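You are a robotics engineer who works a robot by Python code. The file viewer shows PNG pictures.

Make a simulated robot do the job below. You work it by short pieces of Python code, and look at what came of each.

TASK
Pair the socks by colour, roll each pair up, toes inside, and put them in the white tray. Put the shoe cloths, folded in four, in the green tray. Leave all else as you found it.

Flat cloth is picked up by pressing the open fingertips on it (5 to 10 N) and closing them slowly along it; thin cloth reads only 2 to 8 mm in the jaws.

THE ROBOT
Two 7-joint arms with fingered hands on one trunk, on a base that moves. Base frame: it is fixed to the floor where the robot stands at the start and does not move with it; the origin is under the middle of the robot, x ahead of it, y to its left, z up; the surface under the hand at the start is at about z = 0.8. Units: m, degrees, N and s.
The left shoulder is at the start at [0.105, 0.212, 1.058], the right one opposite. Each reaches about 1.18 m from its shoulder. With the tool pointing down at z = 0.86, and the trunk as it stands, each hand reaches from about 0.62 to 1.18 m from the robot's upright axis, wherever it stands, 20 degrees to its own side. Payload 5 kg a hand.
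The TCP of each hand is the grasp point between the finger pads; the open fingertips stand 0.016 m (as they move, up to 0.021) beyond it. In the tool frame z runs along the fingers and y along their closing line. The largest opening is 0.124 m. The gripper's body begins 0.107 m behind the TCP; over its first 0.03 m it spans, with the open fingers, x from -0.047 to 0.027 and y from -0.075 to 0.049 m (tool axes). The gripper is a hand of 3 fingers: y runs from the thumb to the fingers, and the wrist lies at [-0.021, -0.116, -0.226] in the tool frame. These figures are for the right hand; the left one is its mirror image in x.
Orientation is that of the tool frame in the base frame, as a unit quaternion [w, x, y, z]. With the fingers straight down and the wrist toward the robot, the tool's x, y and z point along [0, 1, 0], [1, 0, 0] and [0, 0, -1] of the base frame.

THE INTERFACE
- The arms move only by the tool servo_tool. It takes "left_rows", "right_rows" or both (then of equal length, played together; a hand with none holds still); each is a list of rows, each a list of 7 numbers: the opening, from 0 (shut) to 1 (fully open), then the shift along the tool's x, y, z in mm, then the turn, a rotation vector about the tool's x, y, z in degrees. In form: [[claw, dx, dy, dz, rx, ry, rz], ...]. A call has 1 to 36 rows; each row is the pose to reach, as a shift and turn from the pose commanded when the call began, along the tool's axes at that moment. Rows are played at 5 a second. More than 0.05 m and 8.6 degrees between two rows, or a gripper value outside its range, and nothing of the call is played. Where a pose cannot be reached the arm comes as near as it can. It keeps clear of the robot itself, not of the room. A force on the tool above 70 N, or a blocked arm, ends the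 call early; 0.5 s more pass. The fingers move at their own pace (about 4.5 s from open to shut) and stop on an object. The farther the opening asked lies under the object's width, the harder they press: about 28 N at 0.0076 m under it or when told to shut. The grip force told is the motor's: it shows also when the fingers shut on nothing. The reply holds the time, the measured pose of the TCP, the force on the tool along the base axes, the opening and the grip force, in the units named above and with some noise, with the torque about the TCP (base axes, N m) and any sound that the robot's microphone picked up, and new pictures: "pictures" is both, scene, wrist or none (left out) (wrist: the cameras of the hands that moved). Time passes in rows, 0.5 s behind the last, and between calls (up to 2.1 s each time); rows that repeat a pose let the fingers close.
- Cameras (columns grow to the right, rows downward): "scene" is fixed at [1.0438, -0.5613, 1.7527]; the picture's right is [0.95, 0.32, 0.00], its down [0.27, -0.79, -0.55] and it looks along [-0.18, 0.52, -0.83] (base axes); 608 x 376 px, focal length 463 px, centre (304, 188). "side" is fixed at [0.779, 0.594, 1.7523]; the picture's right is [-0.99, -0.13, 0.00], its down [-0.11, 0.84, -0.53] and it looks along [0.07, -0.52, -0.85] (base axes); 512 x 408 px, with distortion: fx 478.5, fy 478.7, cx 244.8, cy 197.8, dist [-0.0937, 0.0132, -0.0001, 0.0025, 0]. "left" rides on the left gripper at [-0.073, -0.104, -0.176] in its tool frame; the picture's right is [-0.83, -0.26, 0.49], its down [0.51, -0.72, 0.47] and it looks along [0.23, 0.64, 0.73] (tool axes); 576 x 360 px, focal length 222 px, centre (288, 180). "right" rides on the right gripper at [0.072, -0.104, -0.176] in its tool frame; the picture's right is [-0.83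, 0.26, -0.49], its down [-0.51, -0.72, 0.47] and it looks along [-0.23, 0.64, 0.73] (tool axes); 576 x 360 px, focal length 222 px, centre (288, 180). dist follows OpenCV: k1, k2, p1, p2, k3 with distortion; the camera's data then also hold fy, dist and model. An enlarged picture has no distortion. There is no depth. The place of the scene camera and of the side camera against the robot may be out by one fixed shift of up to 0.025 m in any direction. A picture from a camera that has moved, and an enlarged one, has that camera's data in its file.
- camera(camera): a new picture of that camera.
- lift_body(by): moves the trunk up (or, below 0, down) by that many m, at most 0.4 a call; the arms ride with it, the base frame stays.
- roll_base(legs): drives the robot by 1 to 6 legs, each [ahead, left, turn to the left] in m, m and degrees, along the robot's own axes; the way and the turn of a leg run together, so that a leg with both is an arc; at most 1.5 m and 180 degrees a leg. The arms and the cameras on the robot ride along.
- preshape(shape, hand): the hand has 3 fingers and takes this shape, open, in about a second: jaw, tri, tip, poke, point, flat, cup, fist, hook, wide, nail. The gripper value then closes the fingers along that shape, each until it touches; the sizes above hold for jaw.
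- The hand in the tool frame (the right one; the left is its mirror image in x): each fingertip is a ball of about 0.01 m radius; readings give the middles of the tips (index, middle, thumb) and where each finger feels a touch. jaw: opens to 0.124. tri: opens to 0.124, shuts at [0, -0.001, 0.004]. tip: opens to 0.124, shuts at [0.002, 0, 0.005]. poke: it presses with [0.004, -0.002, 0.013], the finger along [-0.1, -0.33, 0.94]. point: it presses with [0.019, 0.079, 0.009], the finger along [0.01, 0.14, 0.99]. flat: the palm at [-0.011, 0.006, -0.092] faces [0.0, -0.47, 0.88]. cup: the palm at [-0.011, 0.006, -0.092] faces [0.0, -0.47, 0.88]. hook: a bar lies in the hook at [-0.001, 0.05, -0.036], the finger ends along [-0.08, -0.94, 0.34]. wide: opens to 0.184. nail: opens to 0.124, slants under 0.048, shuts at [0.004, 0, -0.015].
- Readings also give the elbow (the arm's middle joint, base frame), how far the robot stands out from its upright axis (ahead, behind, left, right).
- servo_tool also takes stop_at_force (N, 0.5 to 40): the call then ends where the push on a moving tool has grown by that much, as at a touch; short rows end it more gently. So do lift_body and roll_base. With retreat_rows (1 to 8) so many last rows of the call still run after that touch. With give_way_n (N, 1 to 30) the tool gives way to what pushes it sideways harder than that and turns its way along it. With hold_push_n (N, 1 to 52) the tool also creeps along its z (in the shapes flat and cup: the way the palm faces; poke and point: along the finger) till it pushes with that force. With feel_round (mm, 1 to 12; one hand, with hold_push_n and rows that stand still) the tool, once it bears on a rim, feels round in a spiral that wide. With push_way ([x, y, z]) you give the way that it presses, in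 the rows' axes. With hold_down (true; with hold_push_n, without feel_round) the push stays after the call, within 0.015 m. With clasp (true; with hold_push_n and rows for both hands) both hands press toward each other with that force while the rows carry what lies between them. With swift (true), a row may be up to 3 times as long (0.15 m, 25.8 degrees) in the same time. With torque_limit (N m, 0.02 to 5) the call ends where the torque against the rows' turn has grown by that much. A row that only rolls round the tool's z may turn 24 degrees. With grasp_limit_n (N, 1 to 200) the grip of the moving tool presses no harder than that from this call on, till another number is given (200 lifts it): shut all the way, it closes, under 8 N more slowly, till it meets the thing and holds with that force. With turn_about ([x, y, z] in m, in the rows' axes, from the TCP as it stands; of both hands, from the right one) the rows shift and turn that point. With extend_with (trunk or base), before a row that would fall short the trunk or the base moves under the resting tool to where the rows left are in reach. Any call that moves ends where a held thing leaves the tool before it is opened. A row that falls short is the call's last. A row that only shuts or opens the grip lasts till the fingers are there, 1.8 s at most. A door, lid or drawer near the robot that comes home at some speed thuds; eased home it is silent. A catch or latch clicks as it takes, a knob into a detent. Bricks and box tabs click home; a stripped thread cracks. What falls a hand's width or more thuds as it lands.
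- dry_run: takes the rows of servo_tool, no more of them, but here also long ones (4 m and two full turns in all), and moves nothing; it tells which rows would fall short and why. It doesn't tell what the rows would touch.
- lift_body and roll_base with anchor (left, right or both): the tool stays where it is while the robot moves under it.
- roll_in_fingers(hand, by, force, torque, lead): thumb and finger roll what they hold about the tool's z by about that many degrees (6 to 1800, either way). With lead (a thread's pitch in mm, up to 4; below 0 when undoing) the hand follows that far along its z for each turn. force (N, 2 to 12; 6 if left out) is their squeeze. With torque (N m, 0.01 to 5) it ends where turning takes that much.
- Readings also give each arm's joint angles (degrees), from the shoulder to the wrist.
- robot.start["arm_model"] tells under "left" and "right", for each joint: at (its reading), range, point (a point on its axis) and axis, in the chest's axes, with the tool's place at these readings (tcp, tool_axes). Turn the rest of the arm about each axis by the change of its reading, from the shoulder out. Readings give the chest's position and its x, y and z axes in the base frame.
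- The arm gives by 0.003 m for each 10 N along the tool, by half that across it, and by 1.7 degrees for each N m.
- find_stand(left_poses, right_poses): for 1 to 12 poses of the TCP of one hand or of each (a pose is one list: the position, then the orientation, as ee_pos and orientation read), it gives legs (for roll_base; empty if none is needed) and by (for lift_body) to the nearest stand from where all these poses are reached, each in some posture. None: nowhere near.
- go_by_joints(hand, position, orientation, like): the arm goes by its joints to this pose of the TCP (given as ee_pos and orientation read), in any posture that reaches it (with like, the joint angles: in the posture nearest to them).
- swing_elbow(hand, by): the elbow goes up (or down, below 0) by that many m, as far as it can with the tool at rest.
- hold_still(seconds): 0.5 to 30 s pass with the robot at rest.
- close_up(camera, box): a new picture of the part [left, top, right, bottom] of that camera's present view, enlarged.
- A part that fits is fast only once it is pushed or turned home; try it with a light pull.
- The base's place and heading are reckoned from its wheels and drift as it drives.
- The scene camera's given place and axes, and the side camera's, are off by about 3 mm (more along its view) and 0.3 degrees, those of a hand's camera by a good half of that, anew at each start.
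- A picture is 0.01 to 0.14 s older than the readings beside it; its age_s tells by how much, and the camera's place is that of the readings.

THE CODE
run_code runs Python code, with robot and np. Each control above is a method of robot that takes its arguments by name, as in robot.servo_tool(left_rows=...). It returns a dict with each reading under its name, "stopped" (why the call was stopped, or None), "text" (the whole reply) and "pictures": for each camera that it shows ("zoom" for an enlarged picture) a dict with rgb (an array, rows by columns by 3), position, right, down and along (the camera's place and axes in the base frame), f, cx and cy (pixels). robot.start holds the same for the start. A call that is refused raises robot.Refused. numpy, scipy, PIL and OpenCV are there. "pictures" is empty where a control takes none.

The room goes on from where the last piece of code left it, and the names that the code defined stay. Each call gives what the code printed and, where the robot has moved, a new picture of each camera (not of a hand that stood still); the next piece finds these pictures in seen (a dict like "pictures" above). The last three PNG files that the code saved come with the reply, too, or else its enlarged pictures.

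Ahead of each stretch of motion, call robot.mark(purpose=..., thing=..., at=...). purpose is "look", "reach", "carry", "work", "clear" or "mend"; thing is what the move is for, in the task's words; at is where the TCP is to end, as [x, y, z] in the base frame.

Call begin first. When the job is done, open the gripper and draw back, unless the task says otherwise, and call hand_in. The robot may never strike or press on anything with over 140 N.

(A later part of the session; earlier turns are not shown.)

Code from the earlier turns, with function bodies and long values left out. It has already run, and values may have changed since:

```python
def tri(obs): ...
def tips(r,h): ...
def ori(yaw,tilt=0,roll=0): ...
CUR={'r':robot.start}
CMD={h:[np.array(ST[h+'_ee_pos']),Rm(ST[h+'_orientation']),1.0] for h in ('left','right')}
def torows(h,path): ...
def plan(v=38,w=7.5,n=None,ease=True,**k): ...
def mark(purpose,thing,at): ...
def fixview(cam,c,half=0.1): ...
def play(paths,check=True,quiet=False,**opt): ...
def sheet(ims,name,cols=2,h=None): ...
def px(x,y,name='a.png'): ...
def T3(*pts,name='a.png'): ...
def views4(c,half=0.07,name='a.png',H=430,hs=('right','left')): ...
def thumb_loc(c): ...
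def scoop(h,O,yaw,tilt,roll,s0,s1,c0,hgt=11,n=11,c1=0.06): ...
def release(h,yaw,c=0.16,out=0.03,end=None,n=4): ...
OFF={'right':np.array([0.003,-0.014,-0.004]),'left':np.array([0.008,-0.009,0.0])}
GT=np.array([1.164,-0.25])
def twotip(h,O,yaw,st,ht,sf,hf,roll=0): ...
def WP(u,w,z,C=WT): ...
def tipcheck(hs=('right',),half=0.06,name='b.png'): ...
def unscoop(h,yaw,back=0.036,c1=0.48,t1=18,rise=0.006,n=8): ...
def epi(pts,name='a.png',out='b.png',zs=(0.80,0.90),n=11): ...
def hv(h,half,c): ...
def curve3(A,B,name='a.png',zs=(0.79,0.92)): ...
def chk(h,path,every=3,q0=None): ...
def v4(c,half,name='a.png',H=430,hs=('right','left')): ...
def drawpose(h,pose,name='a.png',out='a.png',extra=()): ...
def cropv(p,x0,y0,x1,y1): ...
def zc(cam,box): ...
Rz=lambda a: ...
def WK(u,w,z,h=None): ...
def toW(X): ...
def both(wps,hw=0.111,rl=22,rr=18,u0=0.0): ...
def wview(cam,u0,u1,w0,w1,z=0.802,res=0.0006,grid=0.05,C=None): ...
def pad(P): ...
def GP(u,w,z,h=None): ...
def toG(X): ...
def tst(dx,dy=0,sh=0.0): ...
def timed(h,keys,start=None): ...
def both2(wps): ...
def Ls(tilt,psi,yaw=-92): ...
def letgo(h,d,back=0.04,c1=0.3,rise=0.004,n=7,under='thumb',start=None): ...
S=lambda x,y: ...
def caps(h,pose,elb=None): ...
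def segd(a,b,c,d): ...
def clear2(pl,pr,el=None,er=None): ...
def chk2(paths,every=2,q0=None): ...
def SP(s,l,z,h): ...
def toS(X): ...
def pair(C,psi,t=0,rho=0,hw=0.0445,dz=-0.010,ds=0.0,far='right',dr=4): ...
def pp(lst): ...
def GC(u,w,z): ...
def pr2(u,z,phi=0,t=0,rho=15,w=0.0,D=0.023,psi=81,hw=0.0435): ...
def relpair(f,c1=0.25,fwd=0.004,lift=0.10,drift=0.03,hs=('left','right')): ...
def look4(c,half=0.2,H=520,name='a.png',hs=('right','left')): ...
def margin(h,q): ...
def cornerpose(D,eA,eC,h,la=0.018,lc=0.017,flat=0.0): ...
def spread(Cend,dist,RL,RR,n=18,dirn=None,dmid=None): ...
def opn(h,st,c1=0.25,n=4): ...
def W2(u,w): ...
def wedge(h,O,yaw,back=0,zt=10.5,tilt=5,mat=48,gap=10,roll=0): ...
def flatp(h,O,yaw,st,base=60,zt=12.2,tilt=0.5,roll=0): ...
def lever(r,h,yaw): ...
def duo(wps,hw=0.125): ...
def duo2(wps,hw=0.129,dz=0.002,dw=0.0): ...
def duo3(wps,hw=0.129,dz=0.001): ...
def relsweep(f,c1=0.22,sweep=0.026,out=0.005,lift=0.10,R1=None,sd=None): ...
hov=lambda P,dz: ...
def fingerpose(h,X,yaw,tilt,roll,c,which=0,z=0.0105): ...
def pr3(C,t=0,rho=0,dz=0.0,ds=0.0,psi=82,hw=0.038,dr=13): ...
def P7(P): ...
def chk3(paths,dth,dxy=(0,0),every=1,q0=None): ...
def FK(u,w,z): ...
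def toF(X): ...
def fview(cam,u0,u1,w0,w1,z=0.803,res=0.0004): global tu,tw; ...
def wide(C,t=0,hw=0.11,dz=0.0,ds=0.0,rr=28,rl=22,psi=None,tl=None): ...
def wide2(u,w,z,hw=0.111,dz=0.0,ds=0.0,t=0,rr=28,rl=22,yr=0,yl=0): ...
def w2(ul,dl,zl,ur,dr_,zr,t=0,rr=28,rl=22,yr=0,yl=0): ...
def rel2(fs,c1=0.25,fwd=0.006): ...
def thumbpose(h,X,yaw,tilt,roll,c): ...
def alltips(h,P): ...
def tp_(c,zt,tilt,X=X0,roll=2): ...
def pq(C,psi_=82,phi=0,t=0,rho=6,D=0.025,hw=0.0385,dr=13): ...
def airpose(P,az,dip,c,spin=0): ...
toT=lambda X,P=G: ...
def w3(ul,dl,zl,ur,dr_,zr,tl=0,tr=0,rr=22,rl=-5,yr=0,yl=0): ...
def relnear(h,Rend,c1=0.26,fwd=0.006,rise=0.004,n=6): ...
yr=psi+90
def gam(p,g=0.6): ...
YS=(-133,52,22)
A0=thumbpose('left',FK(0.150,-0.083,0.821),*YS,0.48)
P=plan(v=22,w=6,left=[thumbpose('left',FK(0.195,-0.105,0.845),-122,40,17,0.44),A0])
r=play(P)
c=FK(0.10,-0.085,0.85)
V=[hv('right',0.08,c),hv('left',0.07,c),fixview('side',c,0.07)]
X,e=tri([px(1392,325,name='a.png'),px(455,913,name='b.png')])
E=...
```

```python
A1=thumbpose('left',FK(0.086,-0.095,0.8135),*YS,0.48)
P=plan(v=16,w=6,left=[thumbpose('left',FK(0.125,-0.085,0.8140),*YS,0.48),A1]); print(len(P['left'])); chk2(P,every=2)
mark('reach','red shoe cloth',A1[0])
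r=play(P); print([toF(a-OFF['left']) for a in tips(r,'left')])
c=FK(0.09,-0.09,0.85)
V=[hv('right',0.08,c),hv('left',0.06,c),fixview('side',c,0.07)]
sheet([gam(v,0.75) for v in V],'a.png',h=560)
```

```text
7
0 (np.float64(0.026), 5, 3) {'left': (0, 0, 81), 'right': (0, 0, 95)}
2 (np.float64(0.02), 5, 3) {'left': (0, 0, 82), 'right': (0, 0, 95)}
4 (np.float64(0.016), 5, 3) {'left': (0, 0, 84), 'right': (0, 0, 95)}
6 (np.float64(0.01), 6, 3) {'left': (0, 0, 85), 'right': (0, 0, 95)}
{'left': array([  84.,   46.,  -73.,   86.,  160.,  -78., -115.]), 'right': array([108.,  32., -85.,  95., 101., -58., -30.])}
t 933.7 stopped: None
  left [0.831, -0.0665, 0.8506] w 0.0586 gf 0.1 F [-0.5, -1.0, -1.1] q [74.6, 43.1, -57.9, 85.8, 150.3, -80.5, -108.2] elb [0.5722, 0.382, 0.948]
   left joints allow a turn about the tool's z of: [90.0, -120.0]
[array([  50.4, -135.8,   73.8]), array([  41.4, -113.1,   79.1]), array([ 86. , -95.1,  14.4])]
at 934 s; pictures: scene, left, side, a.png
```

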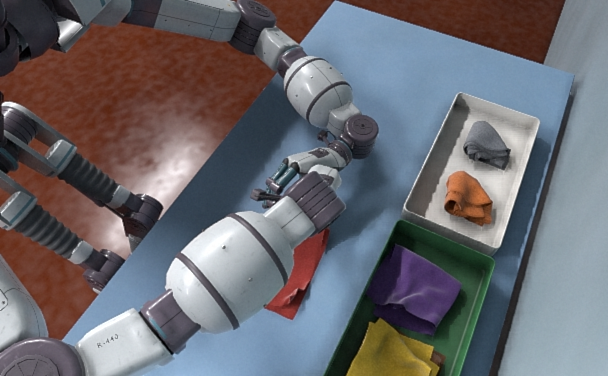

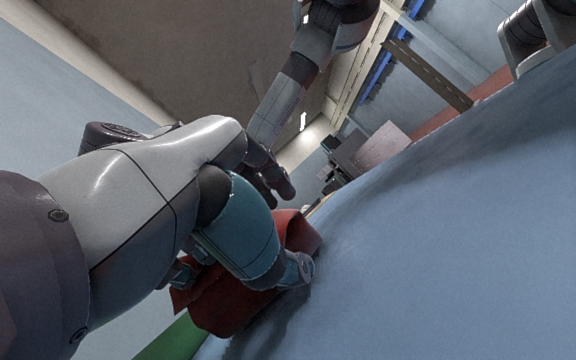

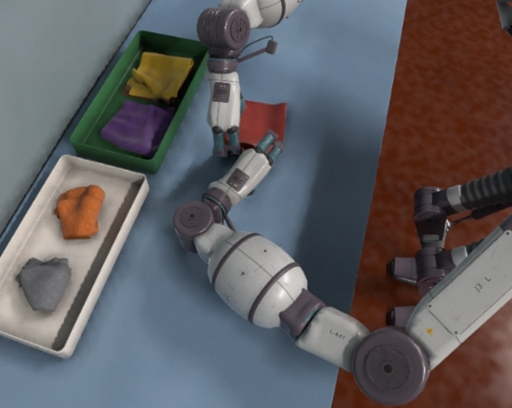

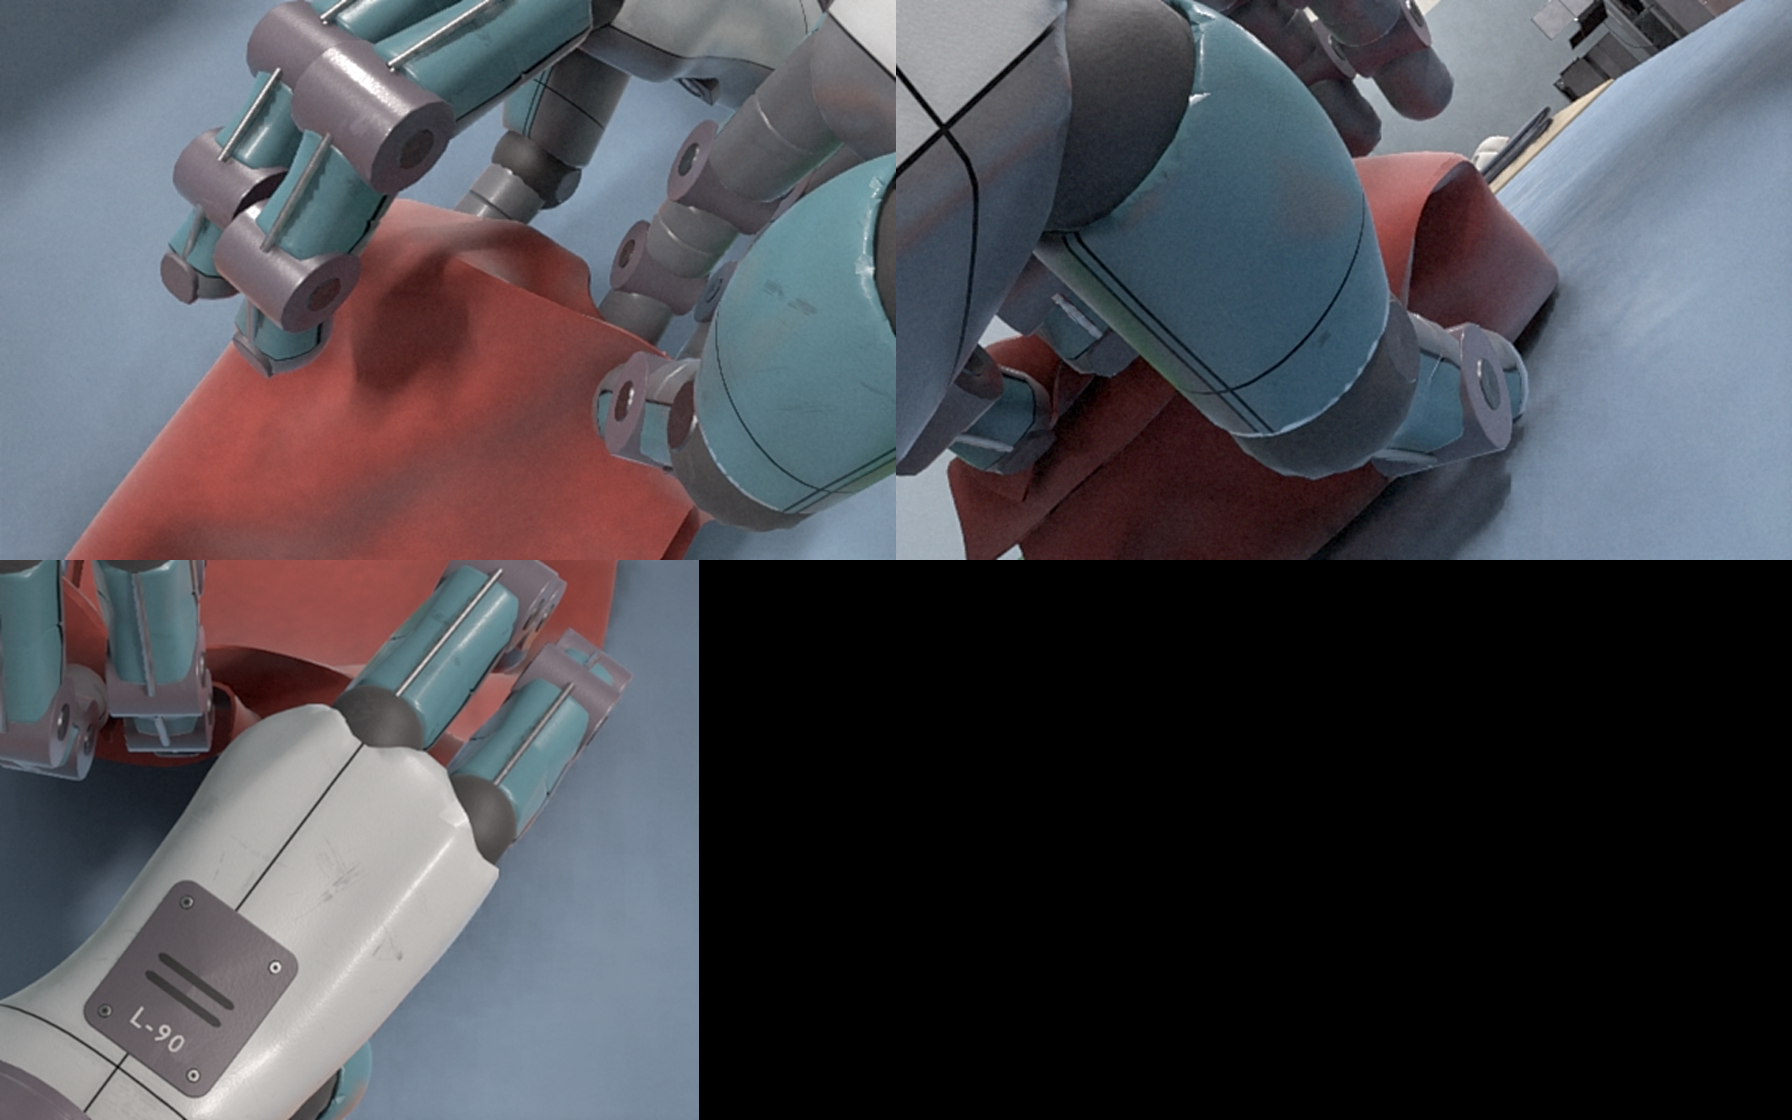

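```python
rows=[]
n=7
for k in np.arange(1,n+1)/n:
    X=FK(0.086+0.009*np.sin(k*np.pi/2),-0.095-0.003*k,0.8135+0.031*k)
    rows.append(thumbpose('left',X,YS[0]+2*k,YS[1]-3*k,YS[2],float(0.48-0.26*k)))
chk2({'left':rows},every=3)
mark('reach','red shoe cloth',rows[-1][0])
r=play({'left':rows}); print([toF(a-OFF['left']) for a in tips(r,'left')],r['right_width'])
c=FK(0.09,-0.09,0.86)
V=[hv('right',0.07,c),hv('left',0.05,c),fixview('side',c,0.06)]
sheet([gam(v,0.75) for v in V],'a.png',h=560)
```

```text
0 (np.float64(0.012), 6, 3) {'left': (0, 0, 85), 'right': (0, 0, 95)}
3 (np.float64(0.018), 6, 3) {'left': (0, 0, 87), 'right': (0, 0, 95)}
6 (np.float64(0.021), 5, 3) {'left': (0, 0, 88), 'right': (0, 0, 95)}
{'left': array([  76.,   46.,  -57.,   89.,  149.,  -78., -107.]), 'right': array([108.,  32., -85.,  95., 101., -58., -30.])}
t 935.5 stopped: None
  left [0.8353, -0.0505, 0.8677] w 0.0276 gf 9.8 F [-0.1, -0.6, -0.9] q [72.7, 44.5, -52.8, 88.4, 147.0, -79.7, -104.9] elb [0.559, 0.393, 0.9482]
   left joints allow a turn about the tool's z of: [90.0, -90.0]
[array([  73.6, -124.1,   75.9]), array([  64.7, -104.2,   83.6]), array([ 94.9, -97.8,  45.1])] 0.0043
at 935 s; pictures: scene, left, side, a.png
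```

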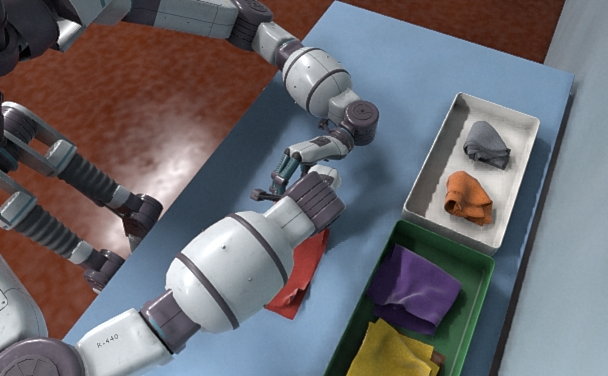

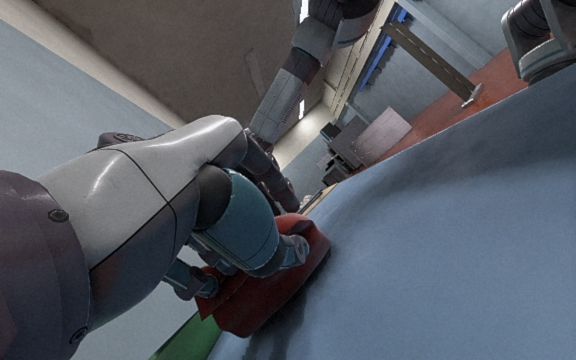

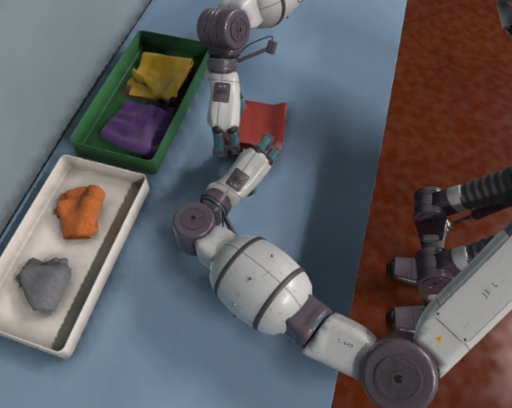

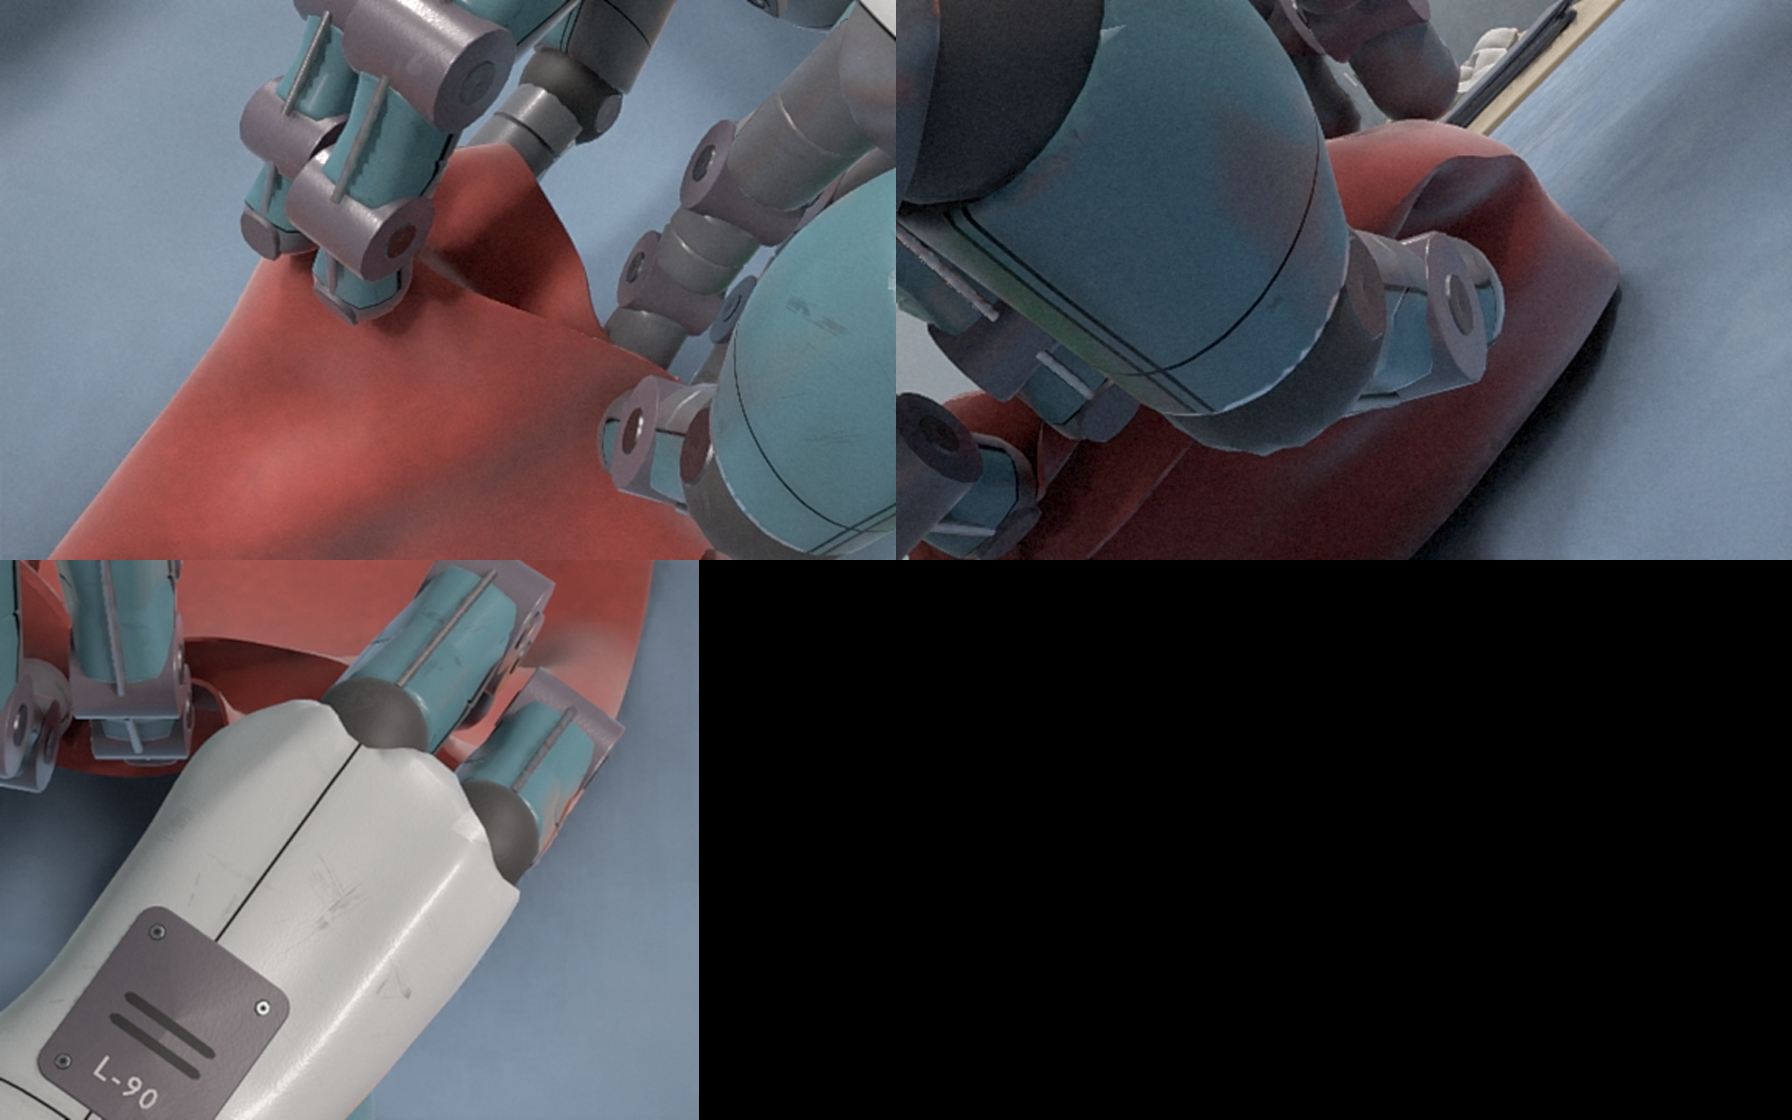

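```python
rows=[]
n=6
for k in np.arange(1,n+1)/n:
    X=FK(0.095-0.003*k,-0.098-0.001*k,0.8445+0.0135*k)
    rows.append(thumbpose('left',X,YS[0]+2,YS[1]-3-1*k,YS[2],float(0.22*(1-k))))
rows+=[rows[-1]]*2
chk2({'left':rows},every=3)
mark('reach','red shoe cloth',rows[-1][0])
r=play({'left':rows}); print([toF(a-OFF['left']) for a in tips(r,'left')],r['right_width'],r['left_fingertips'])
c=FK(0.09,-0.09,0.86)
V=[hv('right',0.07,c),hv('left',0.05,c),fixview('side',c,0.06),fixview('scene',FK(0.0,-0.03,0.83),0.11)]
sheet([gam(v,0.75) for v in V],'a.png',h=560)
```

```text
0 (np.float64(0.021), 5, 3) {'left': (0, 0, 88), 'right': (0, 0, 95)}
3 (np.float64(0.019), 5, 3) {'left': (0, 0, 88), 'right': (0, 0, 95)}
6 (np.float64(0.017), 5, 3) {'left': (0, 0, 88), 'right': (0, 0, 95)}
7 (np.float64(0.017), 5, 3) {'left': (0, 0, 88), 'right': (0, 0, 95)}
{'left': array([  74.,   45.,  -53.,   88.,  146.,  -80., -104.]), 'right': array([108.,  32., -85.,  95., 101., -58., -30.])}
t 937.4 stopped: None
  left [0.8393, -0.0467, 0.871] w 0.0047 gf 27.6 F [-0.2, -1.5, -0.5] q [73.3, 44.7, -52.7, 88.3, 146.3, -80.0, -104.6] elb [0.562, 0.3942, 0.951]
   left_mean force: [-0.08, -1.55, -0.69] | right_mean force: [-0.81, 0.38, -0.29] | left joints allow a turn about the tool's z of: [90.0, -90.0]
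[array([  83.1, -116.1,   71.1]), array([ 77.6, -93.8,  76.2]), array([  92.9, -101.4,   61.9])] 0.0043 [[-0.0083, 0.0111, 0.005], [0.015, 0.0085, 0.0031], [-0.0009, -0.007, 0.0011]]
at 938 s; pictures: scene, left, side, a.png
```

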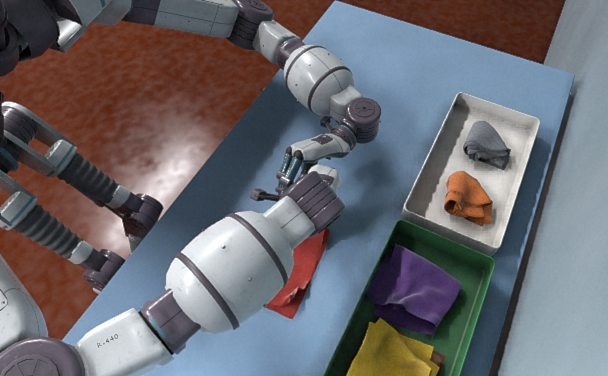

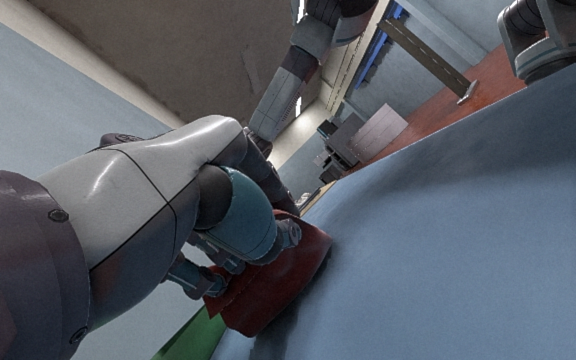

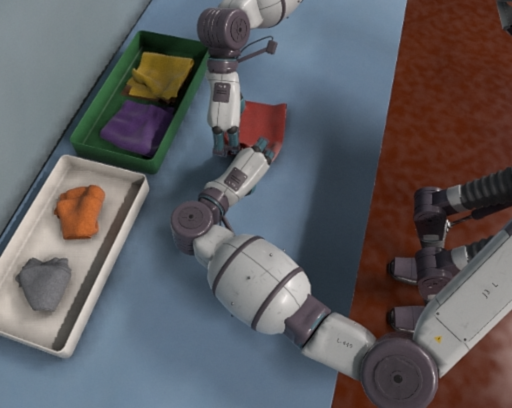

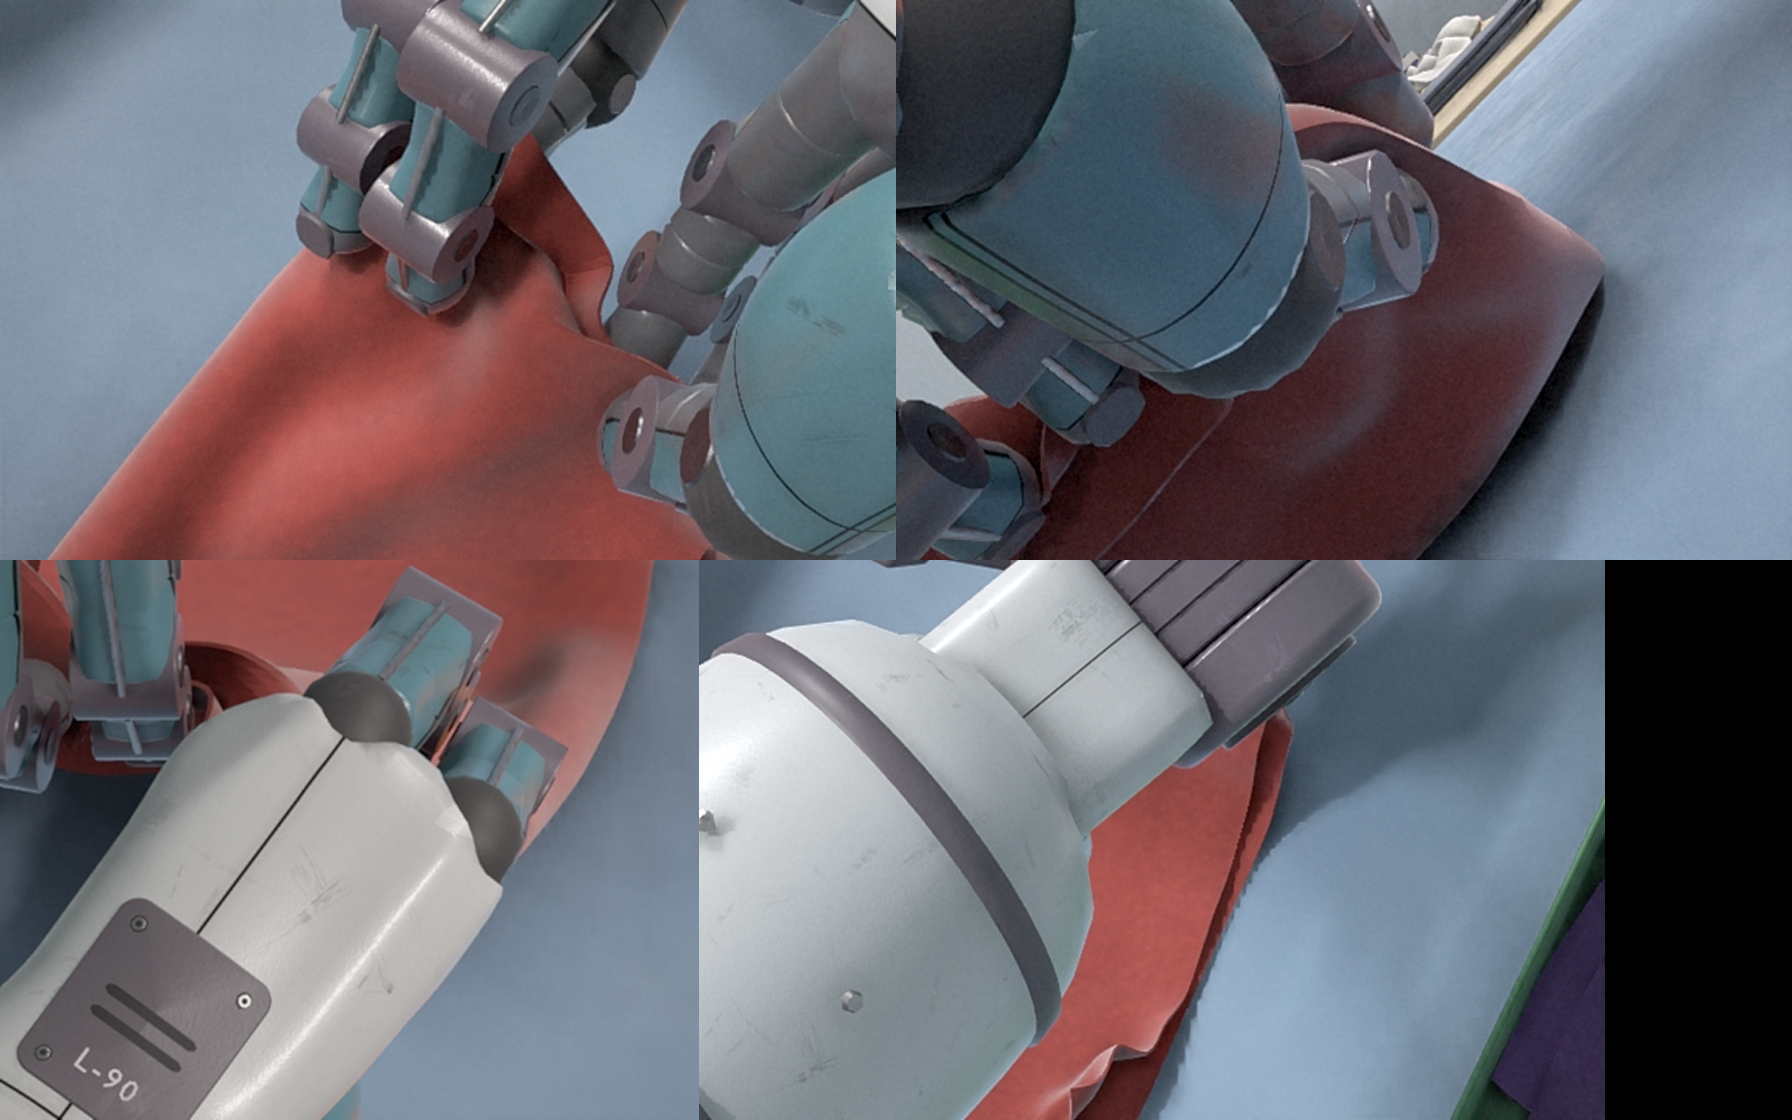

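```python
GTc=np.array([GT[0],GT[1],0])
sheet([wview(c,-0.23,0.23,-0.14,0.14,z=0.82,res=0.0005,C=GTc) for c in ('scene','side')],'b.png',h=540)
print(toG(CMD['left'][0]-OFF['left']),toG(CMD['right'][0]-OFF['right']),toG(FK(-0.14,-0.07,0.8)))
k=dict(D=0.02,hw=0.039)
W=[dict(left=(FK(0.078,-0.110,0.908)+OFF['left'],ori(-113,26,14),0),right=(FK(0.068,-0.034,0.905)+OFF['right'],ori(yr,0,5),0)),
   pq(FK(0.035,-0.073,0.985),85,-8,t=-3,rho=1,**k),pq(FK(-0.02,-0.06,1.07),82,0,rho=3,**k),pq(GC(0.13,-0.20,1.145),81,0,rho=7,**k)]
P=plan(v=24,w=6,**pp(W)); print(len(P['left'])); q=chk2(P,every=3)
print([round(np.linalg.norm((a[0]-OFF['left'])-(b[0]-OFF['right']))*1000) for a,b in zip(P['left'],P['right'])])
F0=0.825
for rho in (10,14,17):
  W2_=[pq(GC(0.175,-0.02,1.15),78,rho=rho,**k),pq(GC(0.18,-0.005,1.10),78,rho=rho,**k),pq(GC(0.11,-0.005,F0+0.22),80,12,rho=rho-2,**k),pq(GC(0.0,-0.005,F0+0.15),81,24,rho=9,**k),pq(GC(0.04,-0.005,F0+0.088),81,-45,-5,rho=rho-3,**k),pq(GC(0.10,-0.005,F0+0.038),81,-62,-8,rho=rho-1,**k),pq(GC(0.15,-0.035,F0+0.148),81,-62,-8,rho=rho-1,**k)]
  print('rho',rho); chk2({h:[w[h] for w in W2_] for h in ('left','right')},every=1,q0=q)
```

```text
[ 138.9 -346.    68. ] [ 129.1 -273.    82.8] [ -85.6 -287.2    0. ]
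22
0 (np.float64(0.018), 5, 3) {'left': (0, 0, 89), 'right': (0, 0, 95)}
3 (np.float64(0.025), 6, 3) {'left': (0, 0, 101), 'right': (0, 0, 96)}
6 (np.float64(0.03), 6, 3) {'left': (0, 0, 111), 'right': (0, 0, 98)}
9 (np.float64(0.032), 6, 3) {'left': (0, 0, 117), 'right': (0, 0, 99)}
12 (np.float64(0.034), 6, 6) {'left': (0, 0, 115), 'right': (0, 0, 99)}
15 (np.float64(0.04), 6, 6) {'left': (0, 0, 111), 'right': (0, 0, 94)}
18 (np.float64(0.035), 6, 6) {'left': (0, 0, 103), 'right': (0, 0, 85)}
21 (np.float64(0.027), 6, 6) {'left': (0, 0, 97), 'right': (0, 0, 78)}
{'left': array([118.,  41., -65.,  98., 107., -78., -45.]), 'right': array([125.,  26., -78.,  78., 109., -72., -29.])}
[76, 78, 83, 88, 93, 97, 99, 100, 102, 103, 103, 96, 89, 88, 92, 94, 93, 92, 88, 84, 81, 81]
rho 10
0 (np.float64(0.026), 6, 6) {'left': (0, 0, 59), 'right': (0, 0, 8)}
1 (np.float64(0.026), 6, 6) {'left': (0, 0, 57), 'right': (4, 1, 8)}
2 (np.float64(0.026), 6, 6) {'left': (0, 0, 60), 'right': (0, 0, 17)}
3 (np.float64(0.026), 6, 6) {'left': (0, 0, 63), 'right': (0, 0, 36)}
4 (np.float64(0.026), 6, 6) {'left': (0, 0, 61), 'right': (0, 0, 25)}
5 (np.float64(0.026), 6, 6) {'left': (0, 0, 60), 'right': (1, 0, 8)}
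6 (np.float64(0.026), 6, 6) {'left': (0, 0, 69), 'right': (7, 2, 5)}
{'left': array([106.,  31., -65.,  69., 108., -70., -72.]), 'right': array([120.,  -8., -80.,   5., 106., -81., -72.])}
rho 14
0 (np.float64(0.025), 6, 6) {'left': (0, 0, 63), 'right': (0, 0, 28)}
1 (np.float64(0.025), 6, 6) {'left': (0, 0, 62), 'right': (0, 0, 21)}
2 (np.float64(0.025), 6, 6) {'left': (0, 0, 65), 'right': (0, 0, 31)}
3 (np.float64(0.026), 6, 6) {'left': (0, 0, 63), 'right': (0, 0, 36)}
4 (np.float64(0.026), 6, 6) {'left': (0, 0, 65), 'right': (0, 0, 35)}
5 (np.float64(0.025), 6, 6) {'left': (0, 0, 64), 'right': (0, 0, 28)}
6 (np.float64(0.025), 6, 6) {'left': (0, 0, 72), 'right': (0, 0, 39)}
{'left': array([105.,  33., -64.,  73., 106., -66., -72.]), 'right': array([118.,   8., -82.,  40., 102., -71., -56.])}
rho 17
0 (np.float64(0.024), 4, 1) {'left': (0, 0, 66), 'right': (0, 0, 35)}
1 (np.float64(0.024), 4, 1) {'left': (0, 0, 65), 'right': (0, 0, 30)}
2 (np.float64(0.024), 4, 1) {'left': (0, 0, 68), 'right': (0, 0, 37)}
3 (np.float64(0.026), 6, 6) {'left': (0, 0, 63), 'right': (0, 0, 36)}
4 (np.float64(0.025), 6, 6) {'left': (0, 0, 68), 'right': (0, 0, 41)}
5 (np.float64(0.025), 6, 6) {'left': (0, 0, 67), 'right': (0, 0, 35)}
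6 (np.float64(0.025), 6, 6) {'left': (0, 0, 75), 'right': (0, 0, 44)}
{'left': array([104.,  34., -64.,  75., 104., -63., -73.]), 'right': array([118.,  11., -82.,  44., 100., -68., -54.])}
at 938 s; pictures: b.png
```

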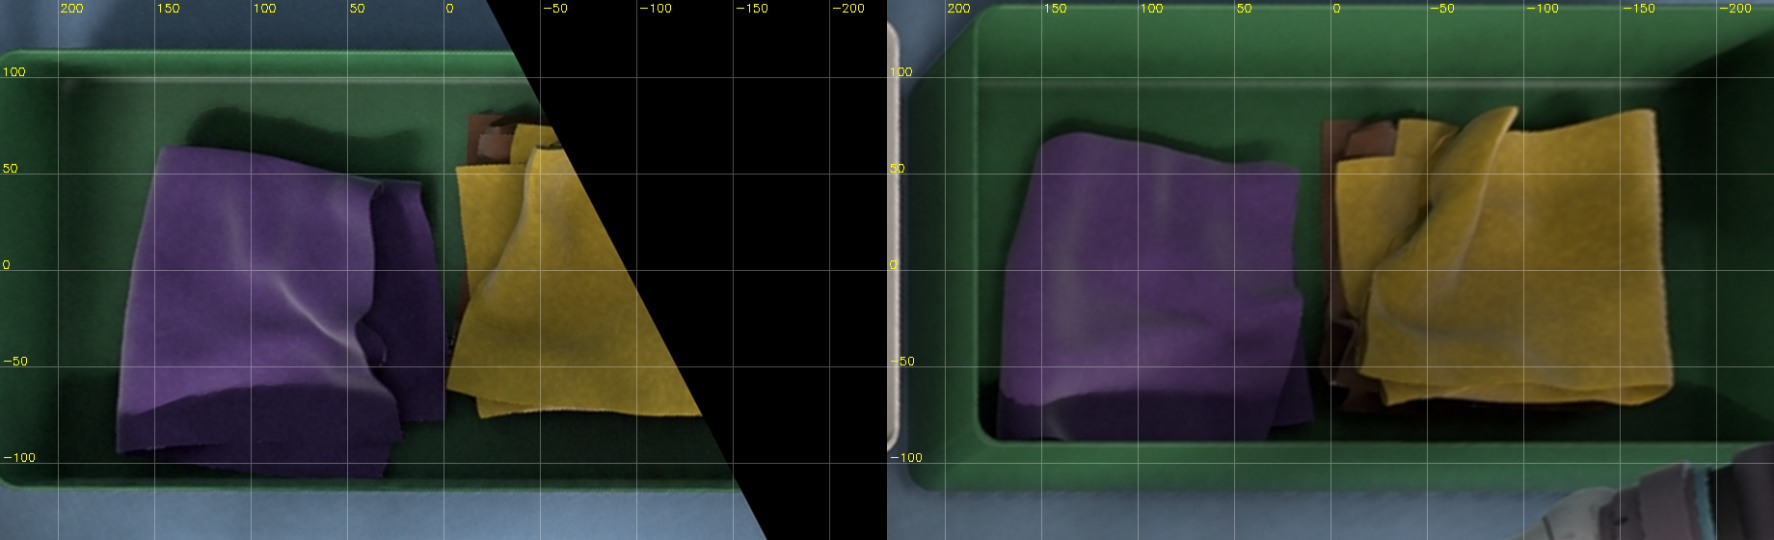

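```python
def sync(keys):
    return {h:timed(h,[(t,)+tuple(w[h]) for t,w in keys]) for h in ('left','right')}
def gaps(P): return [round(np.linalg.norm((a[0]-OFF['left'])-(b[0]-OFF['right']))*1000) for a,b in zip(P['left'],P['right'])]
k=dict(D=0.018,hw=0.039)
W=[dict(left=(FK(0.078,-0.110,0.905)+OFF['left'],ori(-114,27,15),0),right=(FK(0.068,-0.034,0.903)+OFF['right'],ori(yr,0,5),0)),
   pq(FK(0.040,-0.072,0.975),86,-12,t=-3,rho=1,**k),pq(FK(0.0,-0.055,1.065),83,-3,rho=3,**k),pq(GC(0.13,-0.19,1.145),81,0,rho=8,**k)]
P=sync(list(zip((5,11,16,23),W))); print(gaps(P)); q=chk2(P,every=4)
assert max(gaps(P))<86
mark('carry','red shoe cloth',GC(0.13,-0.19,1.145))
r=play(P)
c=GC(0.12,-0.19,1.0)
V=[hv('right',0.17,c),hv('left',0.17,c),fixview('side',c,0.15),fixview('scene',c,0.16)]
sheet(V,'a.png',h=540)
```

```text
[75, 75, 76, 76, 77, 77, 78, 78, 79, 80, 80, 80, 80, 80, 80, 80, 80, 80, 80, 80, 80, 80, 80]
0 (np.float64(0.02), 5, 3) {'left': (0, 0, 91), 'right': (0, 0, 95)}
4 (np.float64(0.026), 6, 3) {'left': (0, 0, 107), 'right': (0, 0, 95)}
8 (np.float64(0.027), 6, 6) {'left': (0, 0, 116), 'right': (0, 0, 96)}
12 (np.float64(0.027), 6, 6) {'left': (0, 0, 117), 'right': (0, 0, 98)}
16 (np.float64(0.027), 6, 6) {'left': (0, 0, 112), 'right': (0, 0, 96)}
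20 (np.float64(0.026), 6, 6) {'left': (0, 0, 99), 'right': (0, 0, 80)}
22 (np.float64(0.026), 6, 6) {'left': (0, 0, 96), 'right': (0, 0, 77)}
{'left': array([118.,  40., -65.,  97., 107., -78., -46.]), 'right': array([125.,  26., -78.,  77., 108., -72., -31.])}
t 942.9 stopped: None
  left [0.9546, -0.0726, 1.1555] w 0.0 gf 28.1 F [3.5, -0.9, -4.0] q [118.0, 40.5, -64.6, 96.6, 106.5, -77.7, -45.5] elb [0.684, 0.3631, 1.1991]
  right [1.0315, -0.0955, 1.1345] w 0.0022 gf 28.3 F [-4.0, 0.5, 2.9] q [124.5, 25.7, -76.7, 76.9, 108.0, -72.8, -30.6] elb [0.7369, -0.5229, 1.2411]
   left joints allow a turn about the tool's z of: [110.0, -180.0] | right joints allow a turn about the tool's z of: [80.0, -80.0]
at 944 s; pictures: scene, right, left, side, a.png
```

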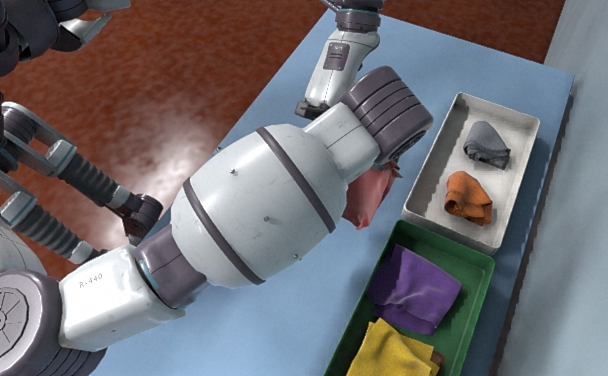

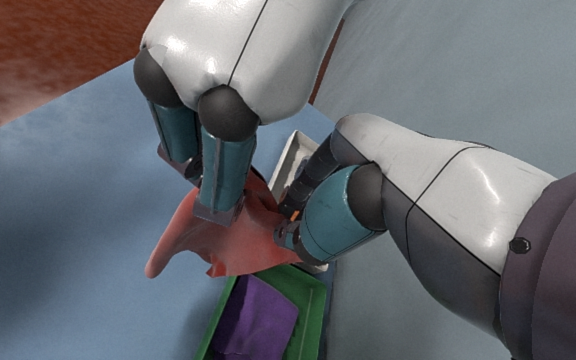

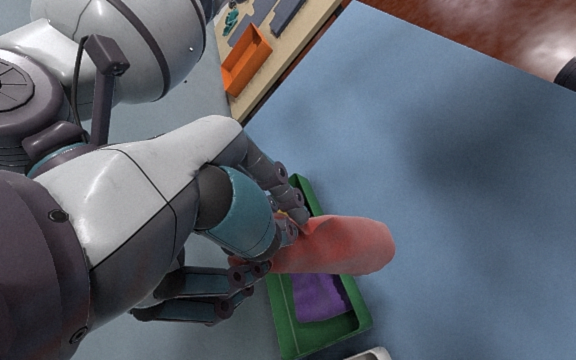

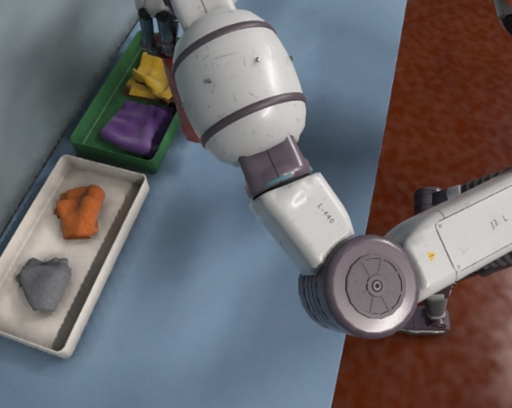

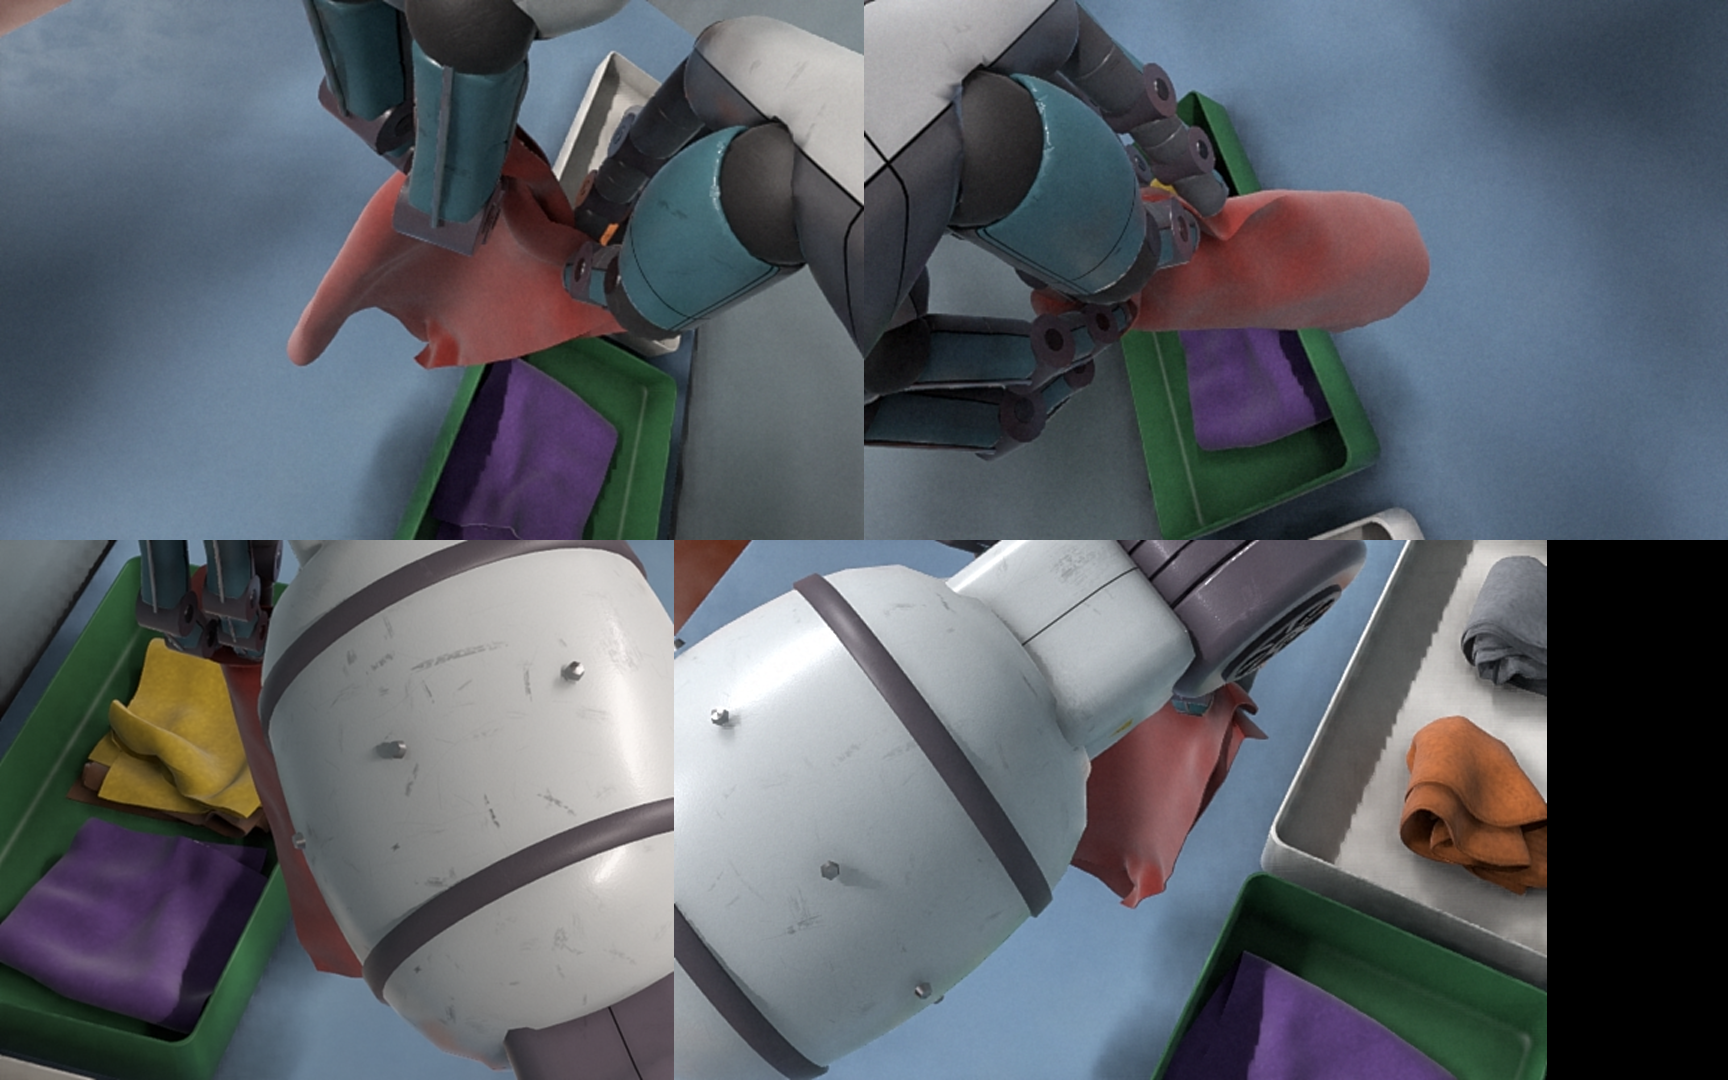

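```python
for nm,pts in [('tube',((298,362),(1428,262))),('dogear',((425,366),(1130,905))),('open',((462,362),(1165,893))),('open side',((317,968),(1165,893))),('open side2',((317,968),(1178,858)))]:
    X,e=T3(*pts); print(nm,toG(X),e)
r=CUR['r']; print(r['left_fingertips'],r['right_fingertips'])
for h in ('left','right'): print(h,[toG(a-OFF[h]) for a in tips(r,h)])
cL=np.array(r['left_ee_pos'])-OFF['left']; cR=np.array(r['right_ee_pos'])-OFF['right']
V=[gam(hv('right',0.05,(cL+cR)/2)),gam(hv('left',0.045,cL)),gam(hv('right',0.12,GC(0.1,-0.23,0.9))),gam(fixview('scene',GC(0.13,-0.15,1.0),0.11))]
sheet(V,'b.png',h=540)
```

```text
tube [  95.3 -236.7   36.9] [0.0109 0.0109]
dogear [ 107.  -164.9  125.1] [0.0016 0.0016]
open [ 114.6 -145.8  144.7] [0.0006 0.0006]
open side [ 146.4 -161.9   82.6] [0.01 0.01]
open side2 [ 161.7 -165.7  102.5] [0.0137 0.0137]
[[-0.0133, 0.0051, 0.0035], [0.0163, 0.0098, 0.005], [0.0038, -0.0051, 0.0014]] [[0.008, 0.01, 0.005], [-0.0152, 0.0101, 0.0053], [0.001, -0.0088, 0.0018]]
left [array([ 125.9, -240.1,  345.8]), array([ 121.2, -211. ,  351.7]), array([ 136.1, -224.1,  352.1])]
right [array([ 139.7, -160. ,  332.4]), array([ 139.8, -136.8,  332.5]), array([ 120.9, -153.1,  335.7])]
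at 945 s; pictures: b.png
```

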